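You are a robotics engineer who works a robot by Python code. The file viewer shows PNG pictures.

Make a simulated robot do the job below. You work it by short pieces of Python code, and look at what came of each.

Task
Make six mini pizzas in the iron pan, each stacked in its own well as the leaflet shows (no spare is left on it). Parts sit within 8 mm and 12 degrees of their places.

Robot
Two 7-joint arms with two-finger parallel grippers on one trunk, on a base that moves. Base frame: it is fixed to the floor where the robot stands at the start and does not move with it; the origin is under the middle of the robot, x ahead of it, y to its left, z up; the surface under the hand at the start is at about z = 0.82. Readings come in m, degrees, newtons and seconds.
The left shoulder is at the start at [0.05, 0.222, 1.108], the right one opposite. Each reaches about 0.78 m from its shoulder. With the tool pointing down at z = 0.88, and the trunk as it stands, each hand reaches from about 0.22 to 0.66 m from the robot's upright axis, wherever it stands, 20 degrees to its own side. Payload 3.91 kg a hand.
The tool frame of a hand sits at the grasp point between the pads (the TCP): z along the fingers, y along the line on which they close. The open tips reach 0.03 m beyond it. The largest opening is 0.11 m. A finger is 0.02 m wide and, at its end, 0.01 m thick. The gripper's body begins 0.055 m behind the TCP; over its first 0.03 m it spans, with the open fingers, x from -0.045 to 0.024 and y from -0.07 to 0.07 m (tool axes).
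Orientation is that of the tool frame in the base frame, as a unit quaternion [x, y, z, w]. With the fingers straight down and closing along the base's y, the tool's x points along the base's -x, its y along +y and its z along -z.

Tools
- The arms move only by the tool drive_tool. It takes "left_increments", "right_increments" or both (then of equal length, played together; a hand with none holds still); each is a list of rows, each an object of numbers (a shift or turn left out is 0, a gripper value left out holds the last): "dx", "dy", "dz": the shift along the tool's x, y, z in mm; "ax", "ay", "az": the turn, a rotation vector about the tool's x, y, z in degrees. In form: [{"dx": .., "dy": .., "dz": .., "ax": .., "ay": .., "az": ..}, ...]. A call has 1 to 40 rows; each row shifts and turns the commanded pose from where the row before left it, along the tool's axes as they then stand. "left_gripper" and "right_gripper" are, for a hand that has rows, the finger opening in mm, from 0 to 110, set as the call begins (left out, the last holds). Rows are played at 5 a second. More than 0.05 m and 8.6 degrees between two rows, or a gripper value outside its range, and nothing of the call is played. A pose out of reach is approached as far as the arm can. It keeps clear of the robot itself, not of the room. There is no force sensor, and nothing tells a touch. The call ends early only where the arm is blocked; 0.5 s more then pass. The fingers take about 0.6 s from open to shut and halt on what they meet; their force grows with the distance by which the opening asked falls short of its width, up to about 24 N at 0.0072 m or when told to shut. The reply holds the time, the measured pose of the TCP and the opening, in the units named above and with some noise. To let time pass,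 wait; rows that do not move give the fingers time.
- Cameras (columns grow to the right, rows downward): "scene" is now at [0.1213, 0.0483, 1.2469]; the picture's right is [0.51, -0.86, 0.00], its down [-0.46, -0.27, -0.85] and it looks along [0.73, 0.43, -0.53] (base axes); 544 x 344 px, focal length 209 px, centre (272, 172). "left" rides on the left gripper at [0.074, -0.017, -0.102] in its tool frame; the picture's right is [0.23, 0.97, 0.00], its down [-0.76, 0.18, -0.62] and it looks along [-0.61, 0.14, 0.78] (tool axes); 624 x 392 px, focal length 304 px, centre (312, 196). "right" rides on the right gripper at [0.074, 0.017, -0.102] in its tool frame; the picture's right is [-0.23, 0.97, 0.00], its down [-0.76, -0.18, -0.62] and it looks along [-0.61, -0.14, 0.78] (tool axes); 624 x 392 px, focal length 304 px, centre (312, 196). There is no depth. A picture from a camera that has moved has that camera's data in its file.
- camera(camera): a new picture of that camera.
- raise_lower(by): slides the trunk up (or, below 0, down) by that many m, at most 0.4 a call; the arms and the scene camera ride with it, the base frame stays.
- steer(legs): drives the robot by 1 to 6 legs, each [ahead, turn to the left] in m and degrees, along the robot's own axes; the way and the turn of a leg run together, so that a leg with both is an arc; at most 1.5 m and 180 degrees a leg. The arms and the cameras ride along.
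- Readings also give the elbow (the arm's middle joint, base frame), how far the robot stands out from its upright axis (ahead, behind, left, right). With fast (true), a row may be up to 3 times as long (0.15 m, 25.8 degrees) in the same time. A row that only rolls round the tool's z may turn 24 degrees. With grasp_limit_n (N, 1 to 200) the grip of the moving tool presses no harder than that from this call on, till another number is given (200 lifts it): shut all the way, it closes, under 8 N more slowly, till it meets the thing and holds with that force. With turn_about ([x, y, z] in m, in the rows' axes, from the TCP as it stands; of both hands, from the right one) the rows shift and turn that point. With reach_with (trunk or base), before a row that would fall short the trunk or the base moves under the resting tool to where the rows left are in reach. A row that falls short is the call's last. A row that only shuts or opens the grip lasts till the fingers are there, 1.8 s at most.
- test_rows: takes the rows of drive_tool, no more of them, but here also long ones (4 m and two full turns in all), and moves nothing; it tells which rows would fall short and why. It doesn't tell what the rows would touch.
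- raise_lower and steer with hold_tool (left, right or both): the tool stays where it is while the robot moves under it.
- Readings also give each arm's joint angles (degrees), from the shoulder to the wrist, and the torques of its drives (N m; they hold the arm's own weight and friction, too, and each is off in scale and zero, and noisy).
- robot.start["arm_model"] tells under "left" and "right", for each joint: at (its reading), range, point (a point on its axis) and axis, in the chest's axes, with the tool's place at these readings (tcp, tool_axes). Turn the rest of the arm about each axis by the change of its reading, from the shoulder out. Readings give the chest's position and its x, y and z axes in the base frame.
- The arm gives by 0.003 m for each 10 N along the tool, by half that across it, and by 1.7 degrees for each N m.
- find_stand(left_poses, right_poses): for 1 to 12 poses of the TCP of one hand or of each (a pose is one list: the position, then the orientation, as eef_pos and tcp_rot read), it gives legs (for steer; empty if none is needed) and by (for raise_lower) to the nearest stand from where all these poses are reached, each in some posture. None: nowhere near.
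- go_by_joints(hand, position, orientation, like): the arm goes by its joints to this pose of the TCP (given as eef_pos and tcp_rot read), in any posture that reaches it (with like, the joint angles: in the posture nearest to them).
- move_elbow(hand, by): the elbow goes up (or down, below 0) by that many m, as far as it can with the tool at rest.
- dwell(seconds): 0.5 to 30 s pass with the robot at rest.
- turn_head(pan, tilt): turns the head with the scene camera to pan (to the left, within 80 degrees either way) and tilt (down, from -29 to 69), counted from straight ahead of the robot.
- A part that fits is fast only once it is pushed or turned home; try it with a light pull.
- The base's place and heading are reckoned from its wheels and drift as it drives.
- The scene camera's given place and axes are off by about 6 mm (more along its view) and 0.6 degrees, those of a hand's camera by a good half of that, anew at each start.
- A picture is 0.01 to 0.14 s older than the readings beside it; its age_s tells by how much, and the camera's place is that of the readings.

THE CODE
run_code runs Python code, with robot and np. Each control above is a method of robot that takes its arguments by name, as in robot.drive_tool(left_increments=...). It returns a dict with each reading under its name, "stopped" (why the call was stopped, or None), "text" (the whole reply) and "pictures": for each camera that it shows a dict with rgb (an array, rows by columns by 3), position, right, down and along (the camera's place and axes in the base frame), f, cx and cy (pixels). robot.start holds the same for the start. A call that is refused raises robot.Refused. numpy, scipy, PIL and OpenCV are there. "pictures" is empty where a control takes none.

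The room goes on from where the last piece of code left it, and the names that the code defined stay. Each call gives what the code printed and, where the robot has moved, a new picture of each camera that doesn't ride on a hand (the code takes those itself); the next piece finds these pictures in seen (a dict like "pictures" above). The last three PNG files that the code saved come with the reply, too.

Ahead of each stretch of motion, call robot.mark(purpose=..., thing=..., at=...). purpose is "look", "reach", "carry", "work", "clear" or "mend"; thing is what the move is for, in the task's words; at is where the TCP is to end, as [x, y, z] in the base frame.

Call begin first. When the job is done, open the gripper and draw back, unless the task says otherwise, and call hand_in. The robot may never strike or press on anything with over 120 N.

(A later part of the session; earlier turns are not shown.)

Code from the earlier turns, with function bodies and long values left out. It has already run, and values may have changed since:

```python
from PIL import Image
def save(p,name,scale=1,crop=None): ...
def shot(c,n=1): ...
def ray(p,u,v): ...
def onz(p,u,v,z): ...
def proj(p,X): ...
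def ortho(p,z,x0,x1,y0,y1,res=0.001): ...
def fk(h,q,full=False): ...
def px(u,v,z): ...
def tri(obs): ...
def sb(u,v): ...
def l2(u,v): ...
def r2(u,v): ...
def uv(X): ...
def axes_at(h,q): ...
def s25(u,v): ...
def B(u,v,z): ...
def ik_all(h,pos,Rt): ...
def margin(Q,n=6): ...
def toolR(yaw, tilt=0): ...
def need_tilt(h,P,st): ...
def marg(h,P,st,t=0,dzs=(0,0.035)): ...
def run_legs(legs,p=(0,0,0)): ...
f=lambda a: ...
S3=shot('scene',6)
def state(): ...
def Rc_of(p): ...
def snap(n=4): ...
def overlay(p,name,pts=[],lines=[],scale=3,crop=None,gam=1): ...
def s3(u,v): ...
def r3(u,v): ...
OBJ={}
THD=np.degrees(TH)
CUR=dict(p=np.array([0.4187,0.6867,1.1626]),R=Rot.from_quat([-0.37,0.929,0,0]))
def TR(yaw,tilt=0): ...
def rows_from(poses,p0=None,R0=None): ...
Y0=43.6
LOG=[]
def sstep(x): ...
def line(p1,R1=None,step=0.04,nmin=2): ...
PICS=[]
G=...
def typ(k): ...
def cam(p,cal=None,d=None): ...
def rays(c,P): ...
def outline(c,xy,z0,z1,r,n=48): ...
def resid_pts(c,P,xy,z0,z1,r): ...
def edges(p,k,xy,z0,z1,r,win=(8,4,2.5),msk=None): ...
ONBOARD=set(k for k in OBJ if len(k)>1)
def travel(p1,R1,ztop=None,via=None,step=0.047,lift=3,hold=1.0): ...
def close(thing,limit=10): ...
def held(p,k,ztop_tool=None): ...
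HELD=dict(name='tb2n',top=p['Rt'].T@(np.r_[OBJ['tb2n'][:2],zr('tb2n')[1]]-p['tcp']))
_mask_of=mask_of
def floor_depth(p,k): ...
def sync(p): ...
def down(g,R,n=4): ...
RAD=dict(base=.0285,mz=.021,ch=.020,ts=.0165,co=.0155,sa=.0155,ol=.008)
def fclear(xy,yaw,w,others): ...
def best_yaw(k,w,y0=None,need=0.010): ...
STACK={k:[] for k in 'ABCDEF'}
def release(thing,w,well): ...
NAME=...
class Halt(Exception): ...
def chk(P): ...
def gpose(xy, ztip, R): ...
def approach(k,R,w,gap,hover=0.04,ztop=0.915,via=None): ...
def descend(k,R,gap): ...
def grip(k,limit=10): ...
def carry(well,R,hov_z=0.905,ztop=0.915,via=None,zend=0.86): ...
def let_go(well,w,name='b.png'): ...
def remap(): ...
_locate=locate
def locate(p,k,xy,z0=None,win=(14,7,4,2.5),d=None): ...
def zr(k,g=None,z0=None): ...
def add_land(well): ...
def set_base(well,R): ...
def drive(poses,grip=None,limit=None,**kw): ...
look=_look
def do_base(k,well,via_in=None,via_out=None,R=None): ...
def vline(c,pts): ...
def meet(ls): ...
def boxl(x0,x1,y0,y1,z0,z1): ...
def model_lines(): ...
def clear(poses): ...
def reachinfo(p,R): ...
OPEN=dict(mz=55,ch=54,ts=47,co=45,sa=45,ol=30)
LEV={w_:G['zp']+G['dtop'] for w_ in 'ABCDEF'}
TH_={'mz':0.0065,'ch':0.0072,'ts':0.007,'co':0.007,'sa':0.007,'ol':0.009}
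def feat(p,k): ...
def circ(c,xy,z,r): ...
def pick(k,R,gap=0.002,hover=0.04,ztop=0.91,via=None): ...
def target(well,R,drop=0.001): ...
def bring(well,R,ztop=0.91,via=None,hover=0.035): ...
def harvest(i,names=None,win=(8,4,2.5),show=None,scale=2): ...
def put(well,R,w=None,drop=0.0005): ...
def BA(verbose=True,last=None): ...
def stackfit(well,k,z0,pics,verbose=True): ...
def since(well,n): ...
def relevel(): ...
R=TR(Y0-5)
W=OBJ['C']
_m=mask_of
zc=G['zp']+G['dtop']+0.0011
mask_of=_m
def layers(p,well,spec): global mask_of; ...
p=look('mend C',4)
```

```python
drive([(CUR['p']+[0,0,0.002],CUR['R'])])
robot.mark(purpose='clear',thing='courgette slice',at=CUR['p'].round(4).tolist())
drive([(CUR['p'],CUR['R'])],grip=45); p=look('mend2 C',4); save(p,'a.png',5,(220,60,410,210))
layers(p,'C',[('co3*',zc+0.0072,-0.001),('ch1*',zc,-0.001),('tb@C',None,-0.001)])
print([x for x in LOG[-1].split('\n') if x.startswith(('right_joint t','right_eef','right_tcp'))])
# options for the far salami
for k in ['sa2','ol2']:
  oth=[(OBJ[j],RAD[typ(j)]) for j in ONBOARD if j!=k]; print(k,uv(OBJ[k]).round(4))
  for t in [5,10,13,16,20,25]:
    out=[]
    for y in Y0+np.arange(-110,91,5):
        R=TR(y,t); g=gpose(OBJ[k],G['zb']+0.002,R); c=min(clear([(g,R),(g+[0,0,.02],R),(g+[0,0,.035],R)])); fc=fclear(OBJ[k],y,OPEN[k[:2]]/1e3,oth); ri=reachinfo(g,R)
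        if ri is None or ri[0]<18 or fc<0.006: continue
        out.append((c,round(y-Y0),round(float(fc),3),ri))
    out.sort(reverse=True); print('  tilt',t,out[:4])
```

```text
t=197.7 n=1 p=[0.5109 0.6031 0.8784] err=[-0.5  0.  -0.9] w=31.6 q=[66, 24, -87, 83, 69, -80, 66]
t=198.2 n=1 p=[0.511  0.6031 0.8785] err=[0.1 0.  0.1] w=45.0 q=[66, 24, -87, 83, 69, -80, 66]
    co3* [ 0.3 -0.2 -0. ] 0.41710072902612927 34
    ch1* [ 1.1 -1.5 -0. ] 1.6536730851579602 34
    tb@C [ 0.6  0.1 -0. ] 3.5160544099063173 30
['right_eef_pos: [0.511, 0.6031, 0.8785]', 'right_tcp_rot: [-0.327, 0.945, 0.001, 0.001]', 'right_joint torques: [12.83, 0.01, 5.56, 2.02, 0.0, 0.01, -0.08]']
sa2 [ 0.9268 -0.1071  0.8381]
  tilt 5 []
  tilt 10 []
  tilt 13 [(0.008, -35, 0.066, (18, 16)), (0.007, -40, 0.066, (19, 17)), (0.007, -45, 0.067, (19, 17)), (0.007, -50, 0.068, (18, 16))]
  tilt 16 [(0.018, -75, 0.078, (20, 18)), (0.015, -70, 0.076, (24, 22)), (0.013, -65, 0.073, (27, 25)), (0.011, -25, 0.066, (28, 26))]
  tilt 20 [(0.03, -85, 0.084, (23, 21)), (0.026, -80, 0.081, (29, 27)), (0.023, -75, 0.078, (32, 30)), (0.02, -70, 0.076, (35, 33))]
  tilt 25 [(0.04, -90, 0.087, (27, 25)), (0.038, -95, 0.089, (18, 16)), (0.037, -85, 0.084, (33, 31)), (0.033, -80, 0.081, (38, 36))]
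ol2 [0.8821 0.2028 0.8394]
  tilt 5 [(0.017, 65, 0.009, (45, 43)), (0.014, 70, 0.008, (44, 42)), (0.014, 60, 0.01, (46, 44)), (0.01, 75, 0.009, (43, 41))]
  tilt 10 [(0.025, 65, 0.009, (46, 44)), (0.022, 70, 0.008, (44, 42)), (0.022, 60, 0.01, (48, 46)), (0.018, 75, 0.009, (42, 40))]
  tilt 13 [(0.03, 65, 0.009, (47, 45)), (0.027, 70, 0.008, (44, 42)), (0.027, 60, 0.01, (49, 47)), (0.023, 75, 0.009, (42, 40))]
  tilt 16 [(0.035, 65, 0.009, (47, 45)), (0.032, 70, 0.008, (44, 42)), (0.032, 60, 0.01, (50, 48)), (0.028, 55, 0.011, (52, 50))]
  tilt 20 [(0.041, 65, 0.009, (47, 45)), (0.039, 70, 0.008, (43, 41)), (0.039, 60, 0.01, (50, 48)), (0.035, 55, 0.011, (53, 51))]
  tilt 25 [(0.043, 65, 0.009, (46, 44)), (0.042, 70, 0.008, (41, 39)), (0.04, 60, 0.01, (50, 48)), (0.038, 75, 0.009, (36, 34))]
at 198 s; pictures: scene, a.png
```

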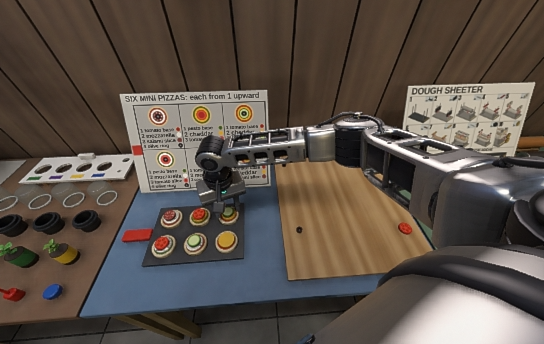

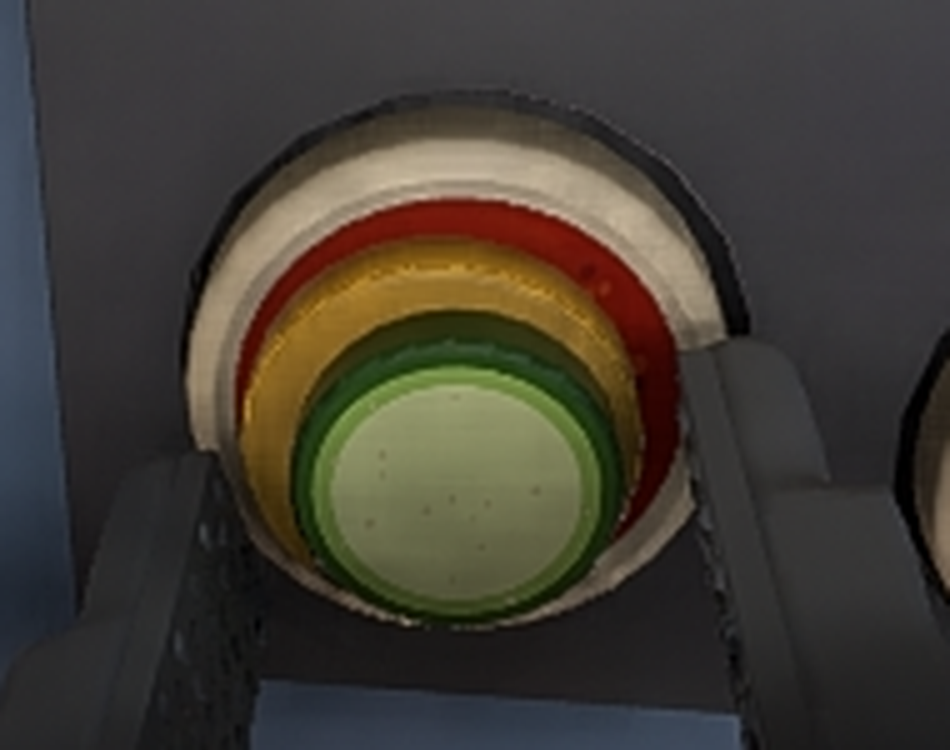

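```python
_gpose=gpose
def gpose(xy,ztip,R):
    zt=R.apply([0,0,1.]); s=np.hypot(*zt[:2]); sh=zt[:2]/s*min(0.004,s*0.0125) if s>0.03 else np.zeros(2)
    return _gpose(np.asarray(xy)[:2]+sh,ztip,R)
_target=target
def target(well,R,drop=0.001):
    g=_target(well,R,drop); low=(g+R.apply([0,0,0.03]))[2]-abs(R.apply([0.01,0,0])[2])
    g[2]+=max(0,LEV[well]+0.0028-low); return g
TH_['ch']=0.0076
R=TR(Y0-77,20)
g=gpose(OBJ['sa2'],G['zb']+0.0015,R)
for via in [None,B(0.72,0.05,0),B(0.78,0.05,0),B(0.8,0.1,0)]:
    P=travel(g+[0,0,0.035],R,ztop=0.912,via=via); print(len(P),clear(P),robot.test_rows(right_increments=rows_from(P+[(g,R)]))['text'])
```

```text
16 (0.021, 0.038) every row is in reach
16 (0.021, 0.038) every row is in reach
16 (0.021, 0.038) every row is in reach
16 (0.021, 0.038) every row is in reach
at 198 s; pictures: scene
```

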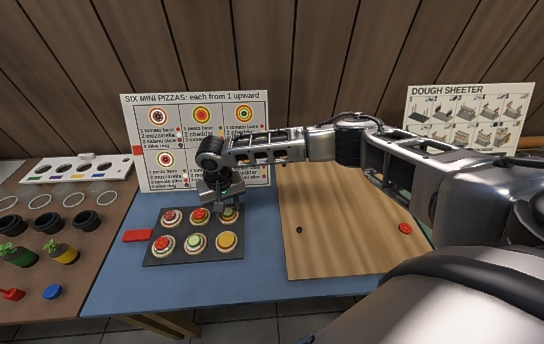

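```python
pick('sa2',R,gap=0.0015,hover=0.035,ztop=0.912,via=B(0.76,0.1,0)); relevel()
R2_=TR(Y0-30,20)
bring('F',R2_,ztop=0.915,via=B(0.78,0.08,0))
```

```text
t=202.2 n=16 p=[0.9032 0.2254 0.8984] err=[ 1.5  2.7 -0.7] w=45.0 q=[66, 56, -79, 37, 70, -64, 64]
    sa2 [0.9071 0.2191 0.8386] zb 0.8315
t=203.3 n=4 p=[0.9009 0.2219 0.8663] err=[-0.9 -0.7  1.7] w=45.0 q=[62, 52, -78, 32, 71, -59, 62]
    top in tool mm [ 3.2  0.4 27.9] tip centre over board mm 6.2
t=204.5 n=1 p=[0.9009 0.2221 0.8663] err=[-0.4 -0.2  0.2] w=30.6 q=[62, 52, -78, 32, 71, -59, 62]
t=208.3 n=17 p=[0.4261 0.5739 0.915 ] err=[-1.  -0.8 -2. ] w=30.5 q=[64, 20, -91, 110, 46, -99, 118]
    landmarks [('ol3', 48)]
    pose fix [-0.4 -1.3  0.9]
at 208 s; pictures: scene, a.png, b.png
```

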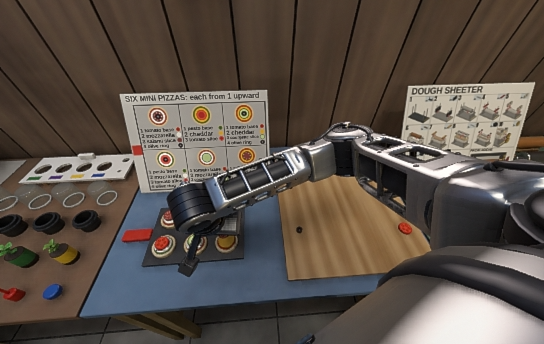

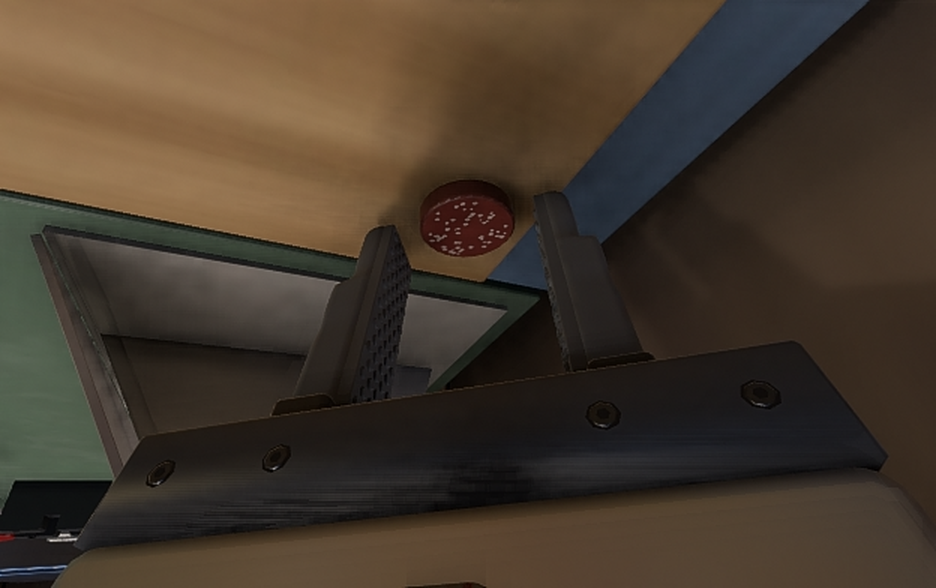

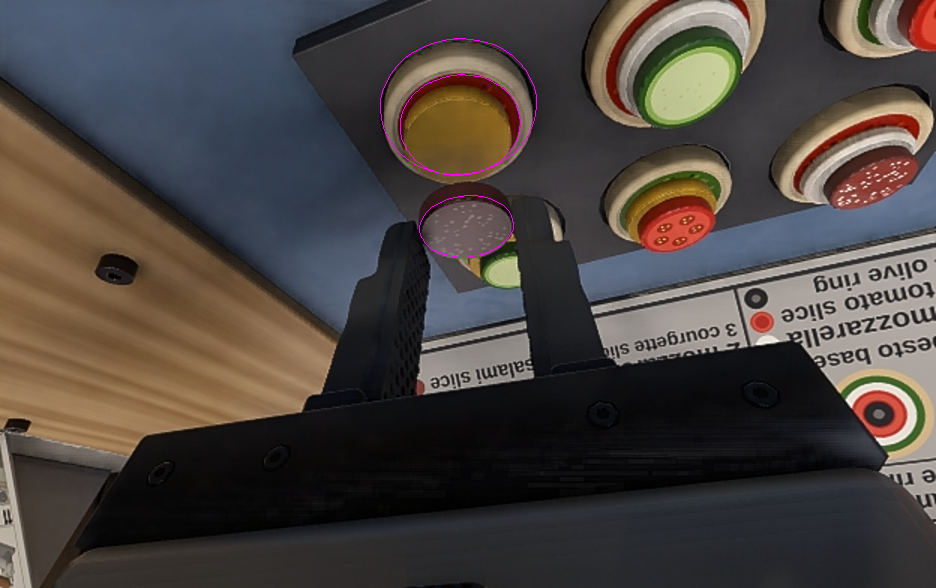

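```python
put('F',R2_); print([x for x in LOG[-2].split('\n') if x.startswith(('right_joint t',))])
```

```text
t=209.3 n=4 p=[0.427  0.5753 0.8815] err=[-0.2  0.5 -0. ] w=30.5 q=[60, 20, -93, 106, 42, -95, 118]
t=209.9 n=1 p=[0.4268 0.5753 0.8816] err=[-0.2  0.   0.1] w=44.7 q=[60, 19, -93, 106, 42, -95, 118]
    placed minus well [0.9 0.1] 2.1537892381140216 tcp z 0.8815 aim 0.8815
['right_joint torques: [10.5, -1.2, 5.04, 2.78, -0.3, -0.19, -0.09]']
at 210 s; pictures: scene, c.png
```

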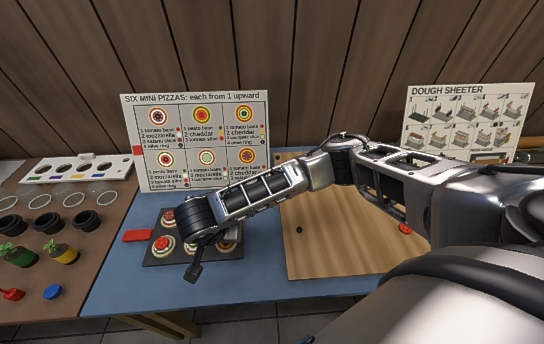

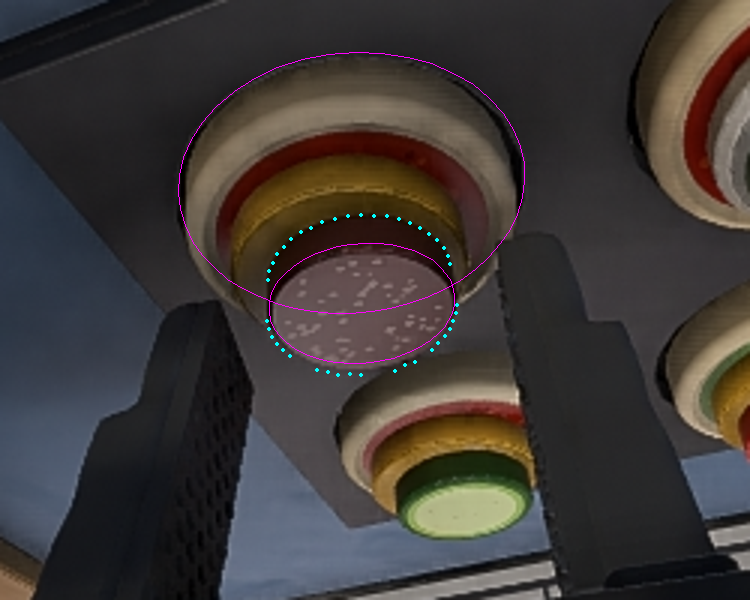

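```python
RAD['ol']=0.0082
def pick(k,R,gap=0.002,hover=0.04,ztop=0.91,via=None,w_in=None):
    approach(k,R,w_in or OPEN[k[:2]],gap,hover=hover,ztop=ztop,via=via)
    global drive
    if w_in:
        _d=drive; drive=lambda P,**kw:_d(P,grip=OPEN[k[:2]])
    try: descend(k,R,gap)
    finally:
        if w_in: drive=_d
    got=(CUR['p']+CUR['R'].apply([0,0,0.03]))[2]-abs(R.apply([0.01,0,0])[2])-G['zb']
    if got>gap+0.002:
        g=gpose(OBJ[k],G['zb']+gap,R); drive([(g,R)]); p=look('at '+k); harvest(len(PICS)-1); BA(False); sync(p)
        HELD.update(top=(p['Rt'].T@(np.r_[OBJ[k][:2],zr(k)[1]]-CUR['p']))*[1,0,1],zgrasp=CUR['p'][2]); print('    lowered, tcp z',CUR['p'][2].round(4))
    save(PICS[-1],'a.png',1.5); HELD['rise']=HELD['zgrasp']-G['zb']; grip(k,limit=8)
R=TR(Y0)
pick('ol3',R,gap=0.0025,hover=0.035,ztop=0.92,w_in=45); relevel(); bring('D',R,ztop=0.92,hover=0.03); put('D',R)
```

```text
t=212.2 n=9 p=[0.5169 0.396  0.9002] err=[ 0.4 -0.6  1. ] w=44.7 q=[63, 64, -90, 124, 65, -76, 63]
    ol3 [0.5165 0.3966 0.8401] zb 0.8317
t=213.3 n=4 p=[0.5169 0.3954 0.8649] err=[ 0.4 -1.2  0.7] w=30.1 q=[60, 62, -94, 120, 61, -72, 63]
    top in tool mm [ 1.   0.3 23. ] tip centre over board mm 1.5
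t=214.7 n=1 p=[0.5169 0.3955 0.8649] err=[-0.4 -1.7  1.8] w=16.1 q=[60, 62, -94, 120, 61, -72, 63]
t=217.5 n=12 p=[0.3791 0.7286 0.9152] err=[-0.8  0.9 -0.2] w=16.1 q=[70, -8, -88, 60, 71, -85, 68]
    landmarks []
    pose fix [0. 0. 0.]
t=218.4 n=4 p=[0.3793 0.7279 0.8868] err=[-0.6  0.2  1.4] w=16.1 q=[68, -9, -89, 56, 69, -82, 66]
t=219.0 n=1 p=[0.3792 0.7275 0.8853] err=[-0.1 -0.4 -1.5] w=30.0 q=[68, -9, -89, 56, 69, -81, 66]
    placed minus well [1.5 2.6] 0.39130884779982256 tcp z 0.8848 aim 0.8854
at 219 s; pictures: scene, a.png, b.png, c.png
```

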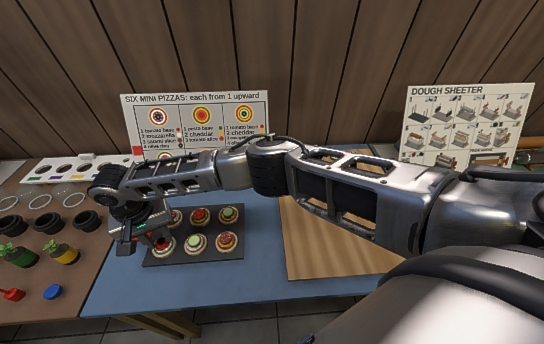

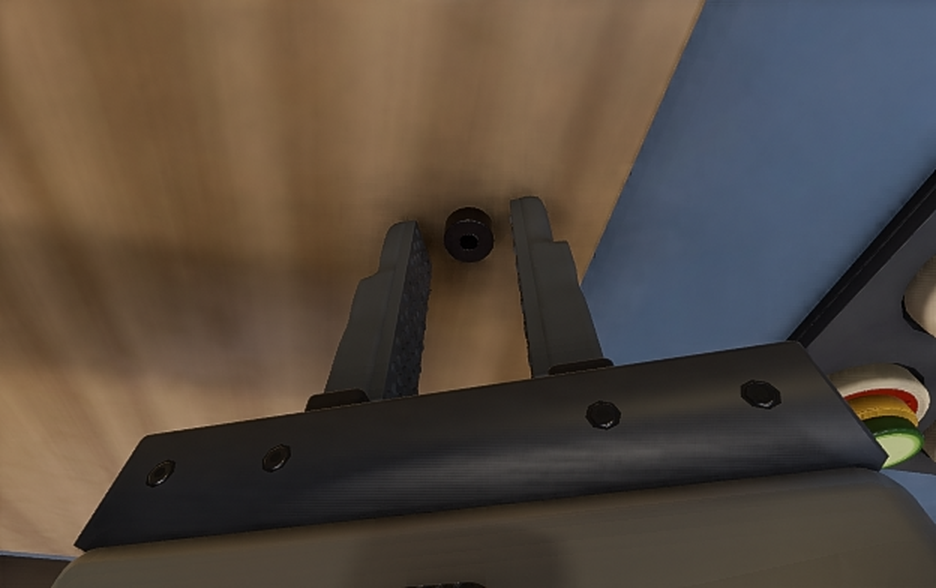

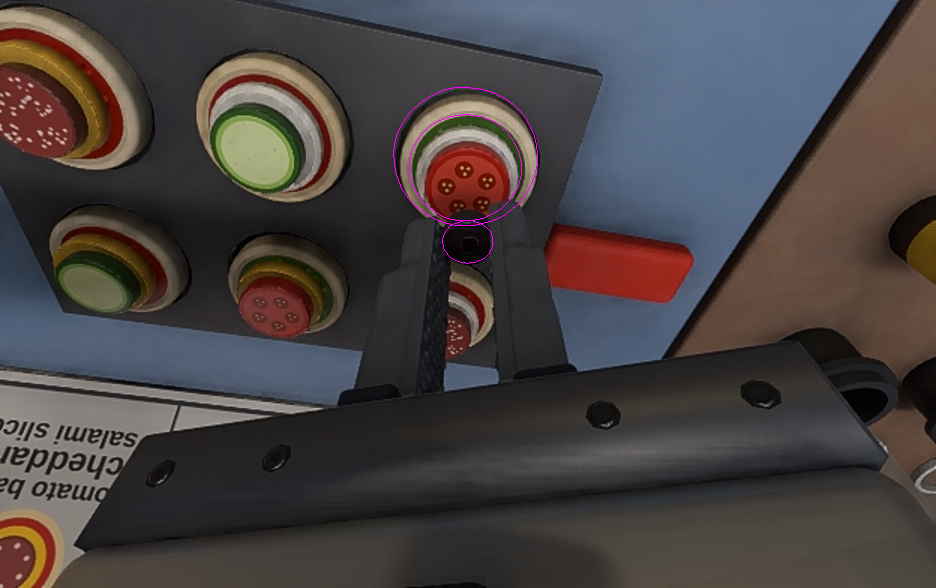

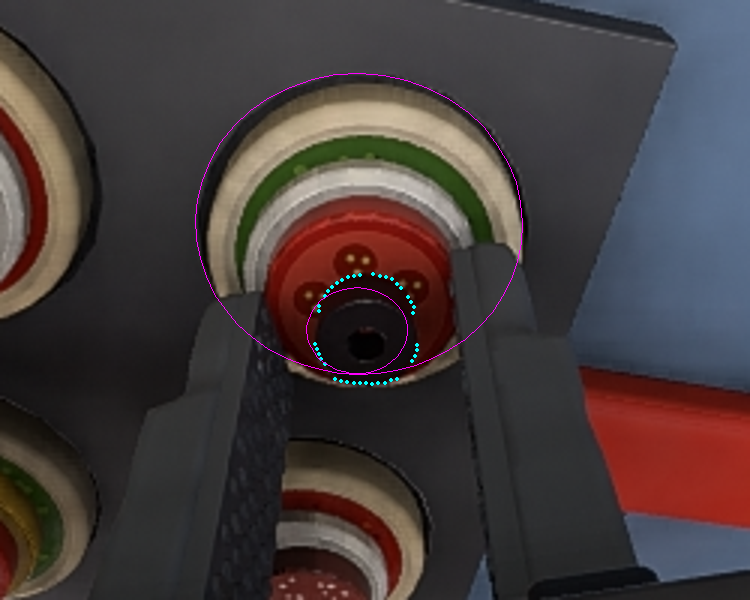

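```python
R=TR(Y0)
pick('ol4',R,gap=0.003,hover=0.038,ztop=0.925); relevel(); bring('C',R,ztop=0.92,hover=0.03); put('C',R)
```

```text
t=223.3 n=19 p=[0.7521 0.1662 0.9052] err=[1.8 0.9 2.5] w=30.0 q=[58, 87, -84, 81, 93, -65, -7]
    ol4 [0.7504 0.1652 0.8401] zb 0.8316
t=224.6 n=4 p=[0.7516 0.1648 0.867 ] err=[ 1.2 -0.4  2.4] w=30.0 q=[58, 83, -90, 76, 94, -58, -8]
    top in tool mm [ 0.5  0.6 25.6] tip centre over board mm 4.0
t=225.9 n=1 p=[0.7515 0.1649 0.8668] err=[ 0.4 -0.2  1.2] w=16.2 q=[58, 83, -90, 76, 94, -58, -8]
t=229.4 n=15 p=[0.5081 0.6041 0.918 ] err=[-1.1  0.  -0.6] w=16.2 q=[71, 25, -88, 88, 73, -84, 62]
    landmarks [('ol2', 48)]
    pose fix [-0.1 -0.7  0.1]
t=230.5 n=4 p=[0.5078 0.6047 0.8875] err=[-1.4  0.6 -0.6] w=16.2 q=[68, 24, -89, 84, 71, -81, 62]
t=231.1 n=1 p=[0.5084 0.6048 0.8872] err=[ 0.6  0.1 -0.3] w=30.4 q=[68, 24, -89, 84, 71, -81, 62]
    placed minus well [-1.1  0.1] 2.164485486534503 tcp z 0.8866 aim 0.8881
at 231 s; pictures: scene, a.png, b.png, c.png
```

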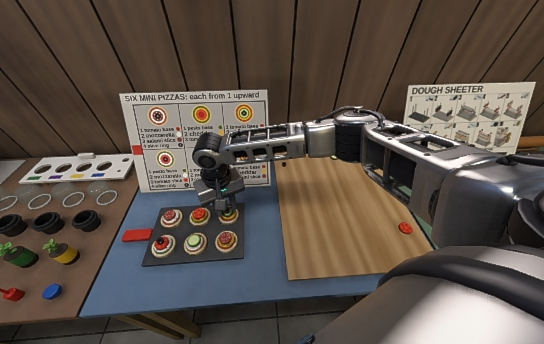

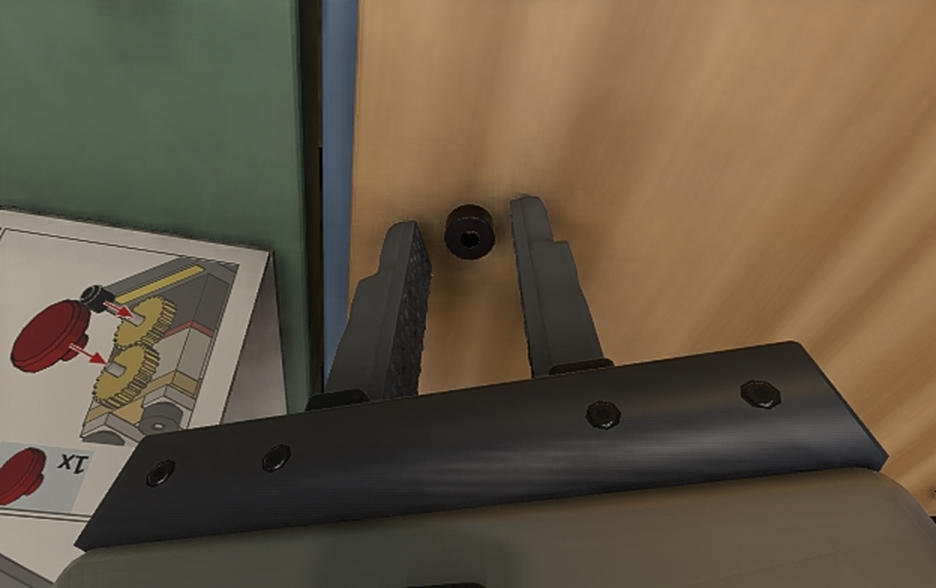

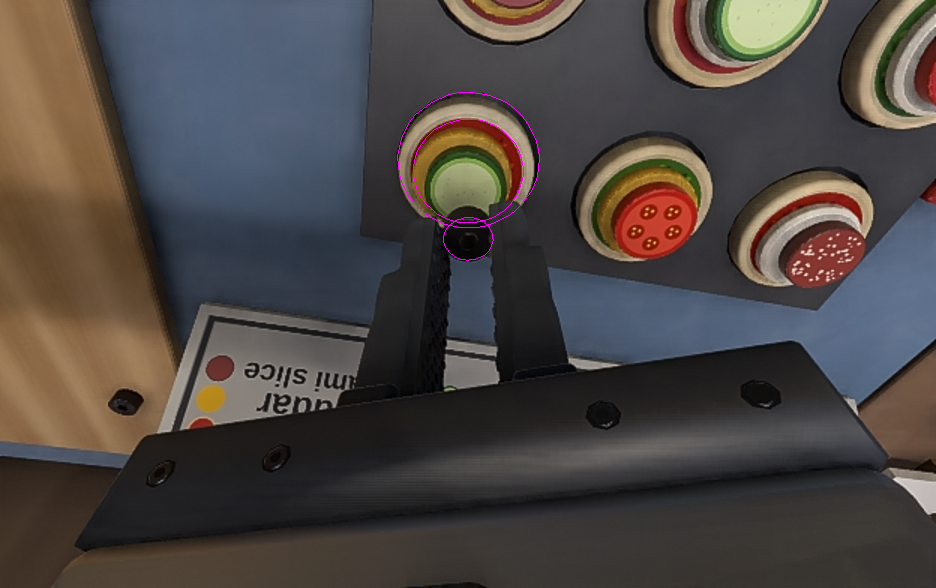

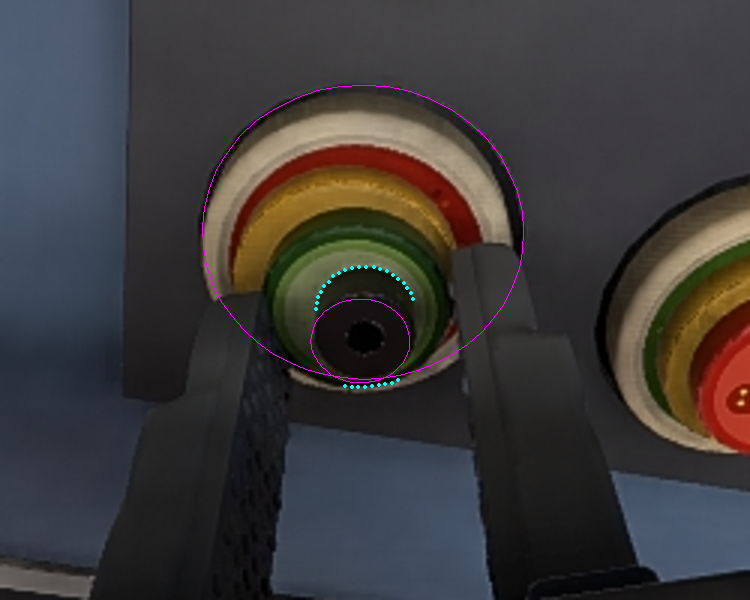

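```python
R=TR(Y0+63,13); g=gpose(OBJ['ol2'],G['zb']+0.002,R)
print(uv(OBJ['ol2']),uv(OBJ['ol1']),fclear(g+R.apply([0,0,.03]),Y0+63,0.030,[(OBJ['ol1'],0.0082)]))
for via in [B(0.70,0.18,0),B(0.70,0.14,0),B(0.69,0.10,0),B(0.72,0.08,0)]:
    P=travel(g+[0,0,0.033],R,ztop=0.922,via=via); print(len(P),clear(P),robot.test_rows(right_increments=rows_from(P+[(g,R)]))['text'])
sv=dict(CUR); CUR.update(p=g,R=R); RA=TR(Y0+30,13)
for via in [B(0.70,0.18,0),B(0.70,0.14,0),B(0.67,0.10,0),B(0.68,0.06,0)]:
    P=travel(np.r_[OBJ['A'][:2],0.918],RA,ztop=0.922,via=via); print(len(P),clear(P))
CUR.update(sv)
```

```text
[0.88220204 0.20284967 0.84003345] [0.9224809  0.22191159 0.84003345] 0.007193569870172809
12 (0.027, 0.08) every row is in reach
12 (0.027, 0.08) every row is in reach
12 (0.027, 0.08) every row is in reach
12 (0.027, 0.08) every row is in reach
14 (0.02, 0.08)
14 (0.027, 0.08)
15 (0.027, 0.08)
15 (0.027, 0.08)
at 231 s; pictures: scene
```

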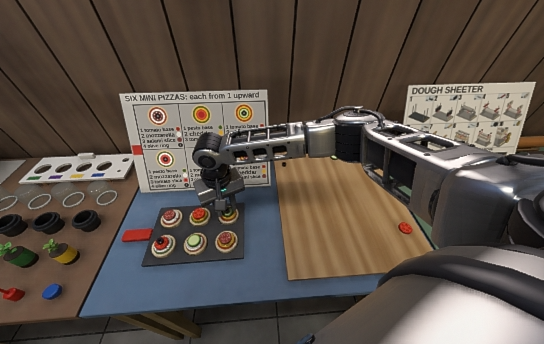

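```python
pick('ol2',R,gap=0.002,hover=0.033,ztop=0.922,via=B(0.69,0.16,0)); relevel(); bring('A',RA,ztop=0.922,hover=0.03,via=B(0.68,0.12,0))
```

```text
t=234.1 n=12 p=[0.7583 0.491  0.8969] err=[-0.9  0.  -1.2] w=30.4 q=[68, 42, -81, 53, 92, -68, -56]
    ol2 [0.7578 0.4947 0.8402] zb 0.8318
t=235.2 n=4 p=[0.7591 0.4907 0.8664] err=[ 0.2 -0.2  1.1] w=30.4 q=[66, 39, -80, 47, 92, -66, -60]
    top in tool mm [ 1.9  2.2 26.7] tip centre over board mm 5.6
t=236.6 n=1 p=[0.759  0.4908 0.8663] err=[-2.  -0.3 -0.4] w=16.2 q=[66, 39, -80, 47, 92, -66, -60]
t=240.2 n=15 p=[0.4546 0.7501 0.9195] err=[ 0.8 -0.3  0.9] w=16.1 q=[71, 1, -86, 62, 64, -73, 33]
    landmarks []
    pose fix [0. 0. 0.]
at 240 s; pictures: scene, a.png, b.png
```

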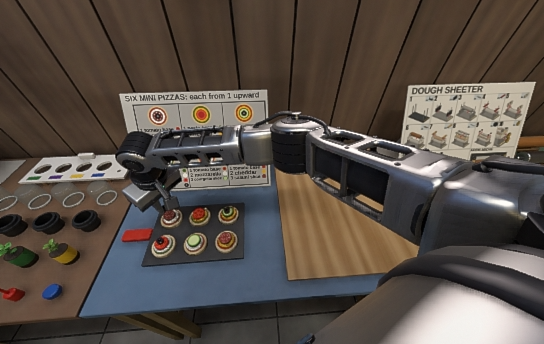

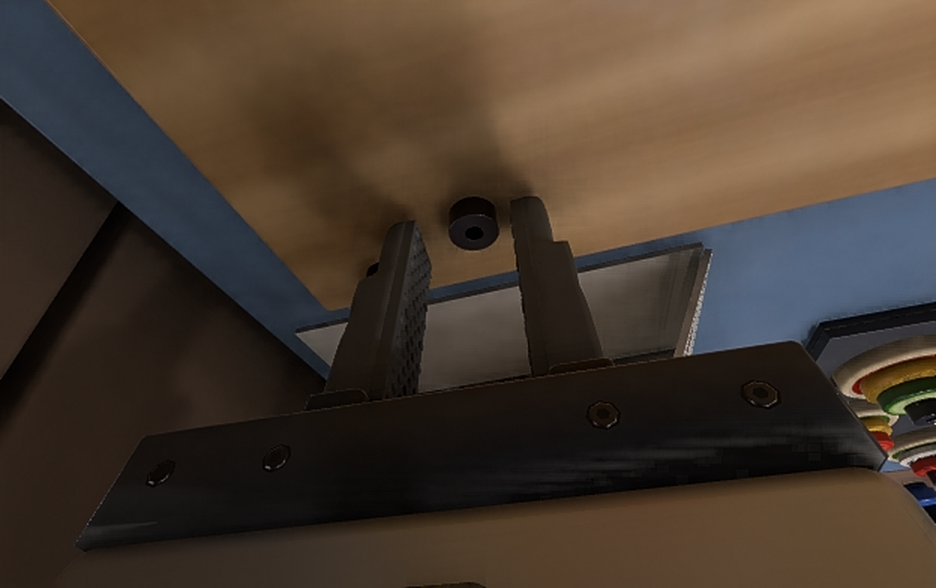

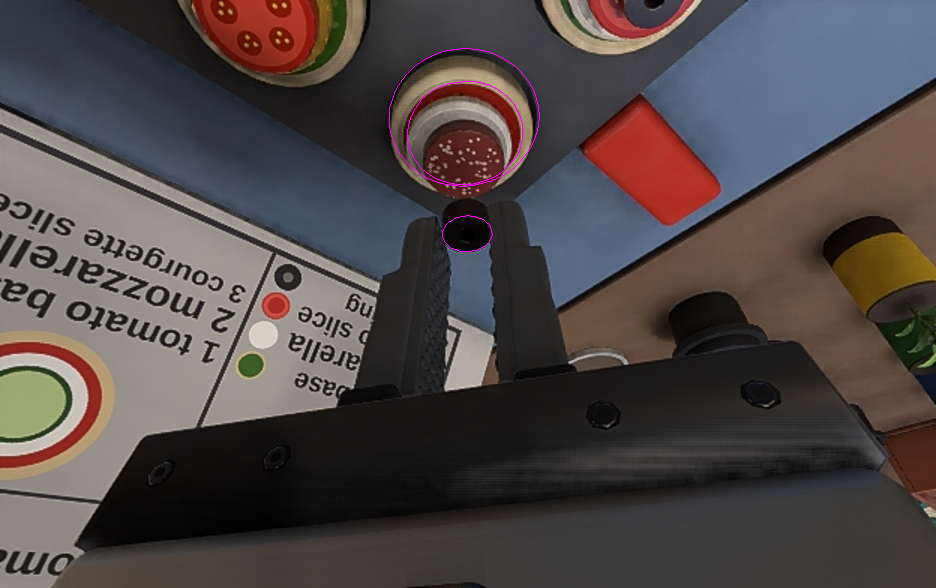

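```python
put('A',RA); print(STACK)
```

```text
t=241.4 n=4 p=[0.4539 0.7506 0.8897] err=[0.1 0.2 1.6] w=16.1 q=[69, -1, -88, 58, 64, -69, 32]
t=241.9 n=1 p=[0.4533 0.7504 0.8882] err=[-0.6 -0.2 -1.5] w=30.0 q=[69, -1, -89, 57, 64, -69, 32]
    placed minus well [1.9 2. ] 0.7376654884769195 tcp z 0.8876 aim 0.8881
{'A': ['tb2n', 'mz1', 'sa1', 'ol2'], 'B': ['pb2', 'ch2', 'ts2'], 'C': ['tb1', 'ch1', 'co3', 'ol4'], 'D': ['pb1', 'mz2', 'ts1', 'ol3'], 'E': ['tb3', 'mz3', 'co2'], 'F': ['tb4', 'ch3', 'sa2']}
at 242 s; pictures: scene, c.png
```

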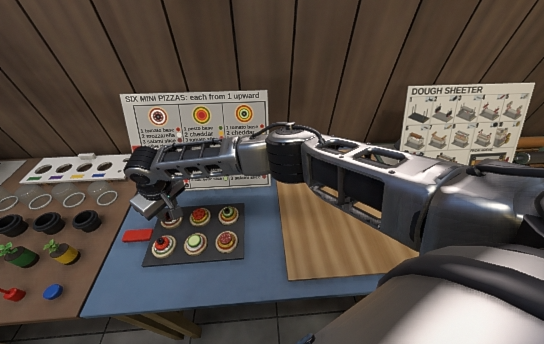

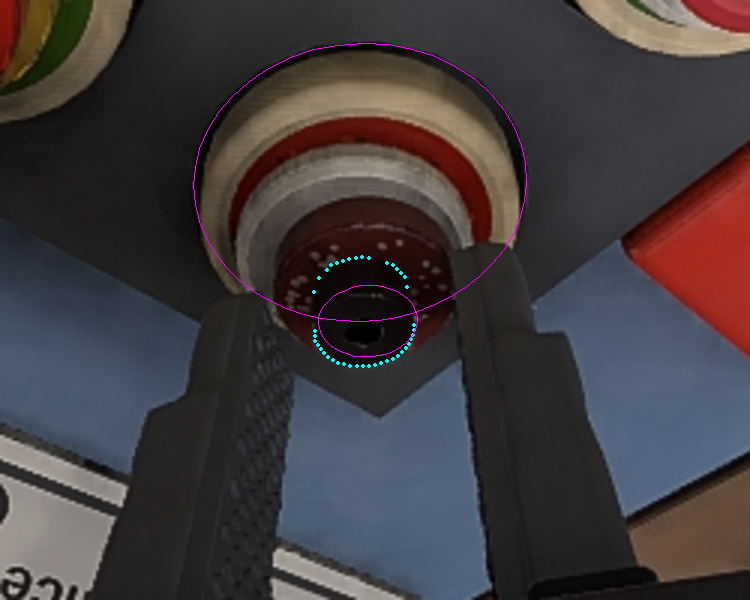

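```python
best=[]
for u in [0.57,0.59,0.61,0.63]:
  for v in [0.43,0.45,0.47]:
    for z in [1.0,1.03]:
      for y in [THD+10,THD+20,THD+30]:
        R=TR(y); q=dict(tcp=B(u,v,z),Rt=R.as_matrix(),w=0.11,f=304.3,cx=312.,cy=196.); m=_mask_of(q); c=cam(q)
        P=np.vstack([circ(c,OBJ[k],0.835,0.032) for k in 'ABCDEF']); ok=(P[:,0]>3)&(P[:,0]<620)&(P[:,1]>3)&(P[:,1]<388); bad=(~ok).sum()+m[P[ok,1].astype(int),P[ok,0].astype(int)].sum()
        best.append((int(bad),-y,u,v,z))
best.sort(); print(best[:4]); _,y,u,v,z=best[0]
end=B(u,v,z); P=travel(end,TR(-y),lift=6,hold=1.5); chk(P)
robot.mark(purpose='clear',thing='six mini pizzas',at=end.round(4).tolist())
drive(P,grip=110); p=look('final',6); save(p,'a.png',3,(120,0,520,260)); S6=shot('scene',6); save(S6,'s.png',2.5)
```

```text
[(0, np.float64(-50.182038117541744), 0.59, 0.47, 1.03), (0, np.float64(-40.182038117541744), 0.61, 0.47, 1.03), (2, np.float64(-40.182038117541744), 0.59, 0.47, 1.03), (2, np.float64(-30.182038117541744), 0.57, 0.47, 1.03)]
t=243.8 n=8 p=[0.3925 0.6453 1.0319] err=[0.9 0.6 1.9] w=109.6 q=[79, 10, -79, 93, 79, -99, 74]
at 244 s; pictures: scene, a.png, s.png
```

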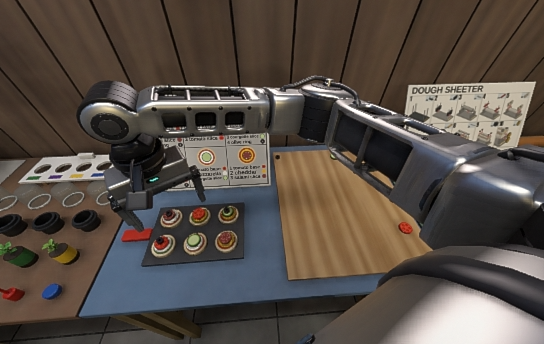

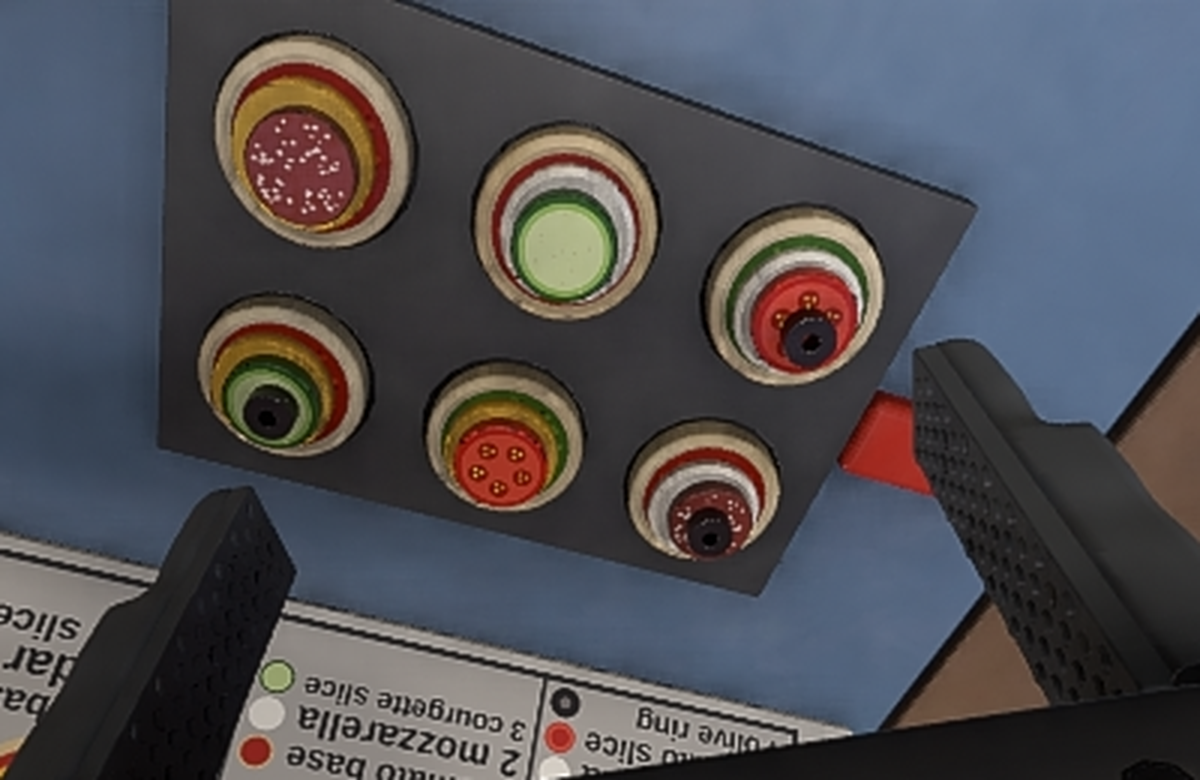

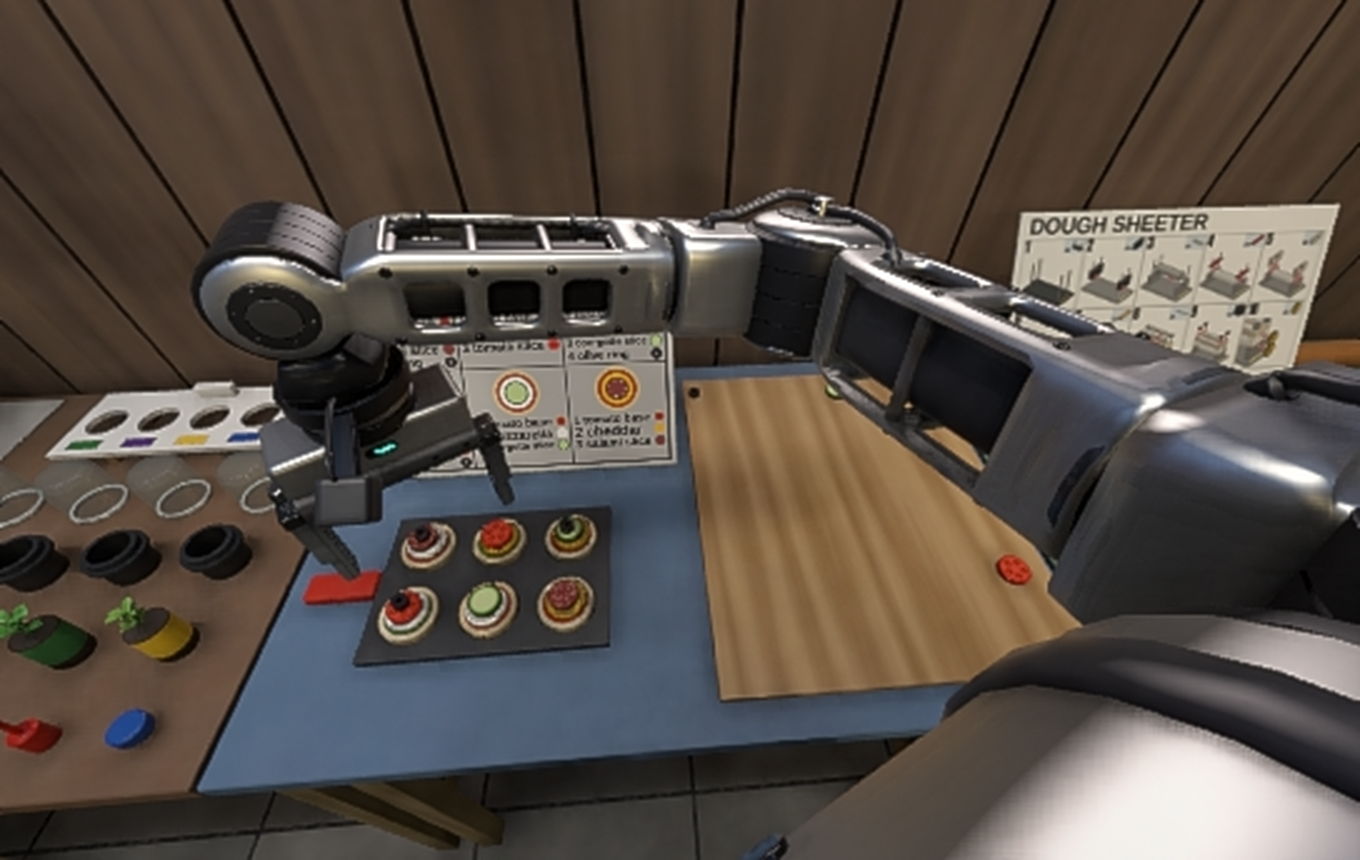

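```python
p=PICS[-1]; c=cam(p); Ls=[]
for w_ in 'ABCDEF':
    W=OBJ[w_]; z=G['zp']+G['dtop']+0.0011; out=[]; Ls+= [circ(c,W,G['zp'],0.031),circ(c,W,z-0.001,0.0234)]
    for k in STACK[w_][1:]:
        xy,E,rms=_locate(p,k+'*',W,z0=z,win=(4,2.5)); z+=TH_[k[:2]]; Ls.append(circ(c,W,z,RAD[typ(k)]))
        out.append((NAME[k[:2]],None if xy is None else round(float(np.linalg.norm(xy-W[:2]))*1e3,1)))
    print(w_,NAME[STACK[w_][0][:2]],out)
overlay(p,'a.png',lines=Ls,scale=6,crop=(180,0,425,195))
d=np.abs(S6['rgb']-S3['rgb']).mean(2); Image.fromarray((d*4).clip(0,255).astype(np.uint8)).resize((1088,688)).save('diff.png')
```

```text
A tomato base [('mozzarella', 1.6), ('salami slice', 0.5), ('olive ring', 1.2)]
B pesto base [('cheddar', 1.5), ('tomato slice', 1.7)]
C tomato base [('cheddar', 3.9), ('courgette slice', 2.3), ('olive ring', 2.7)]
D pesto base [('mozzarella', 1.0), ('tomato slice', 0.9), ('olive ring', 1.7)]
E tomato base [('mozzarella', 2.5), ('courgette slice', 1.5)]
F tomato base [('cheddar', 3.0), ('salami slice', 1.4)]
at 244 s; pictures: a.png, diff.png
```

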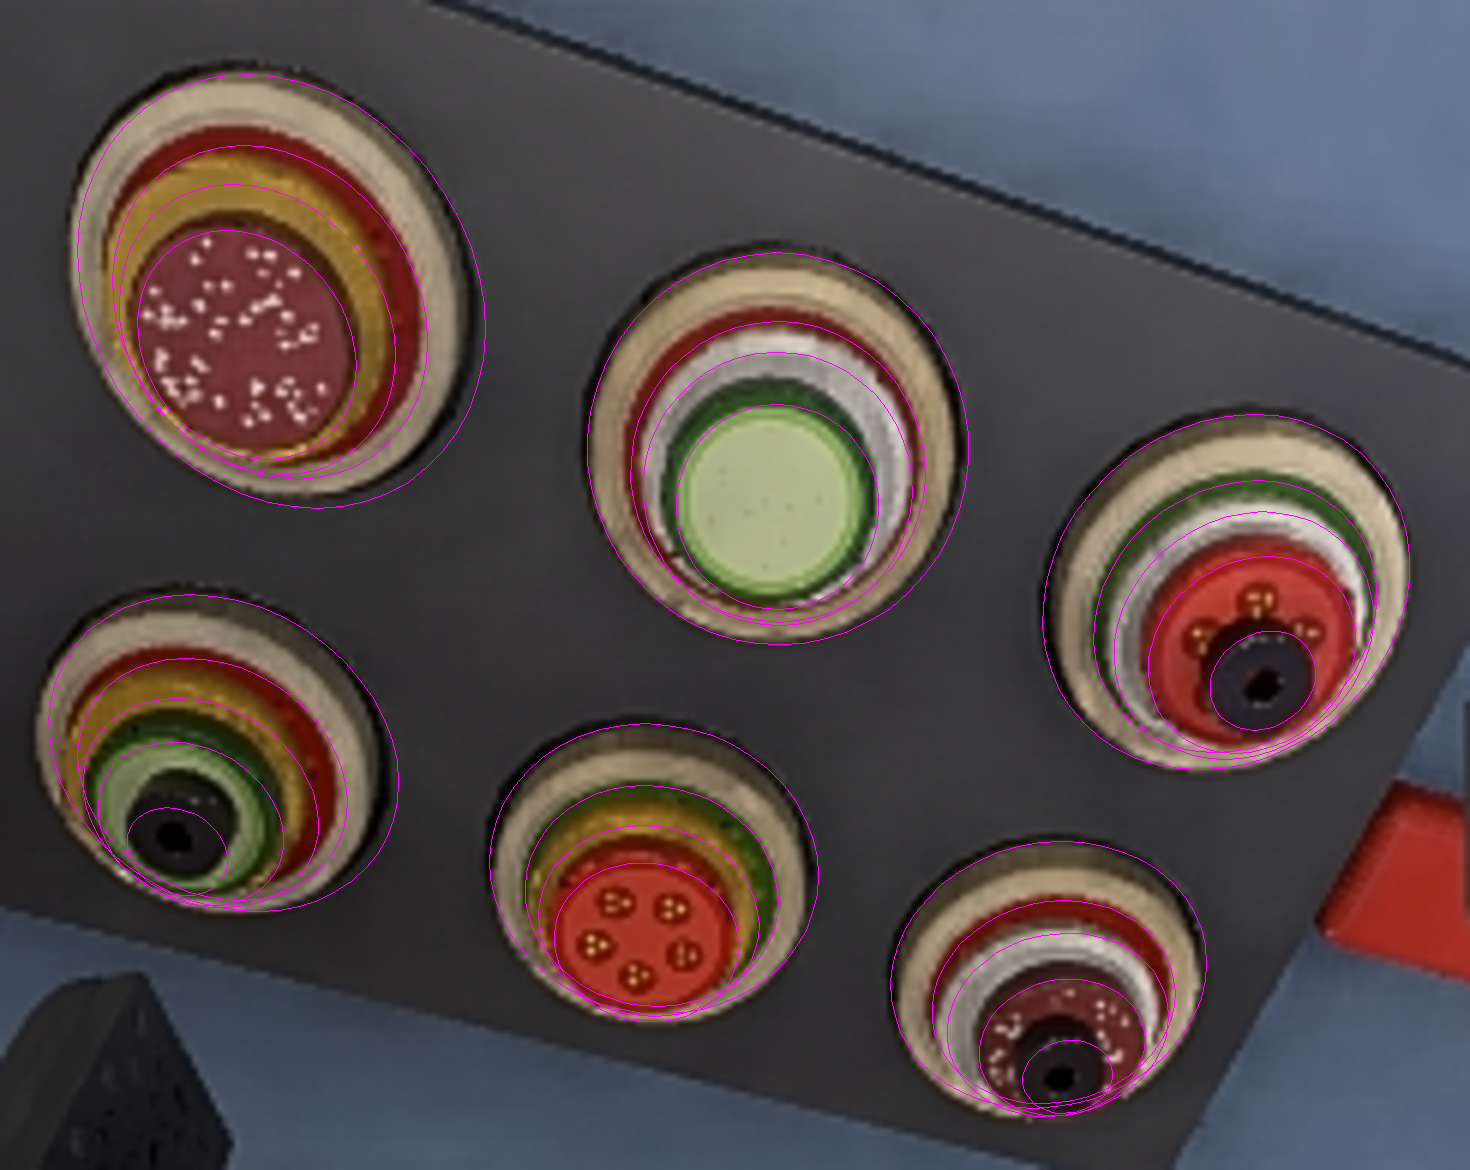

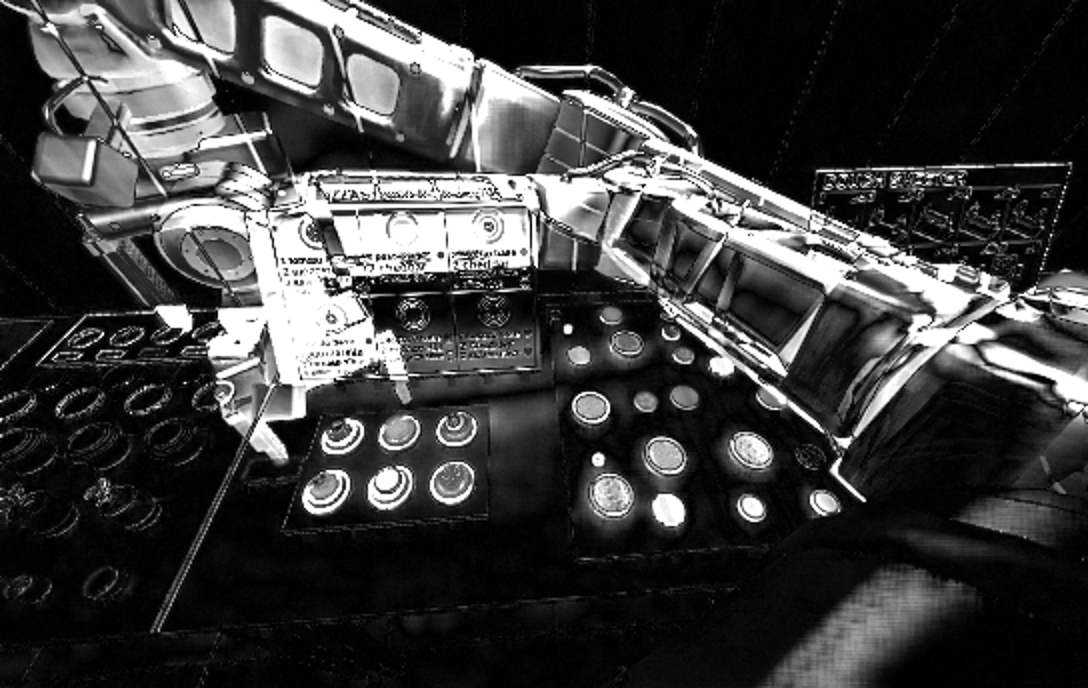

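Request:
hand_in()

```text
Handed in.
```

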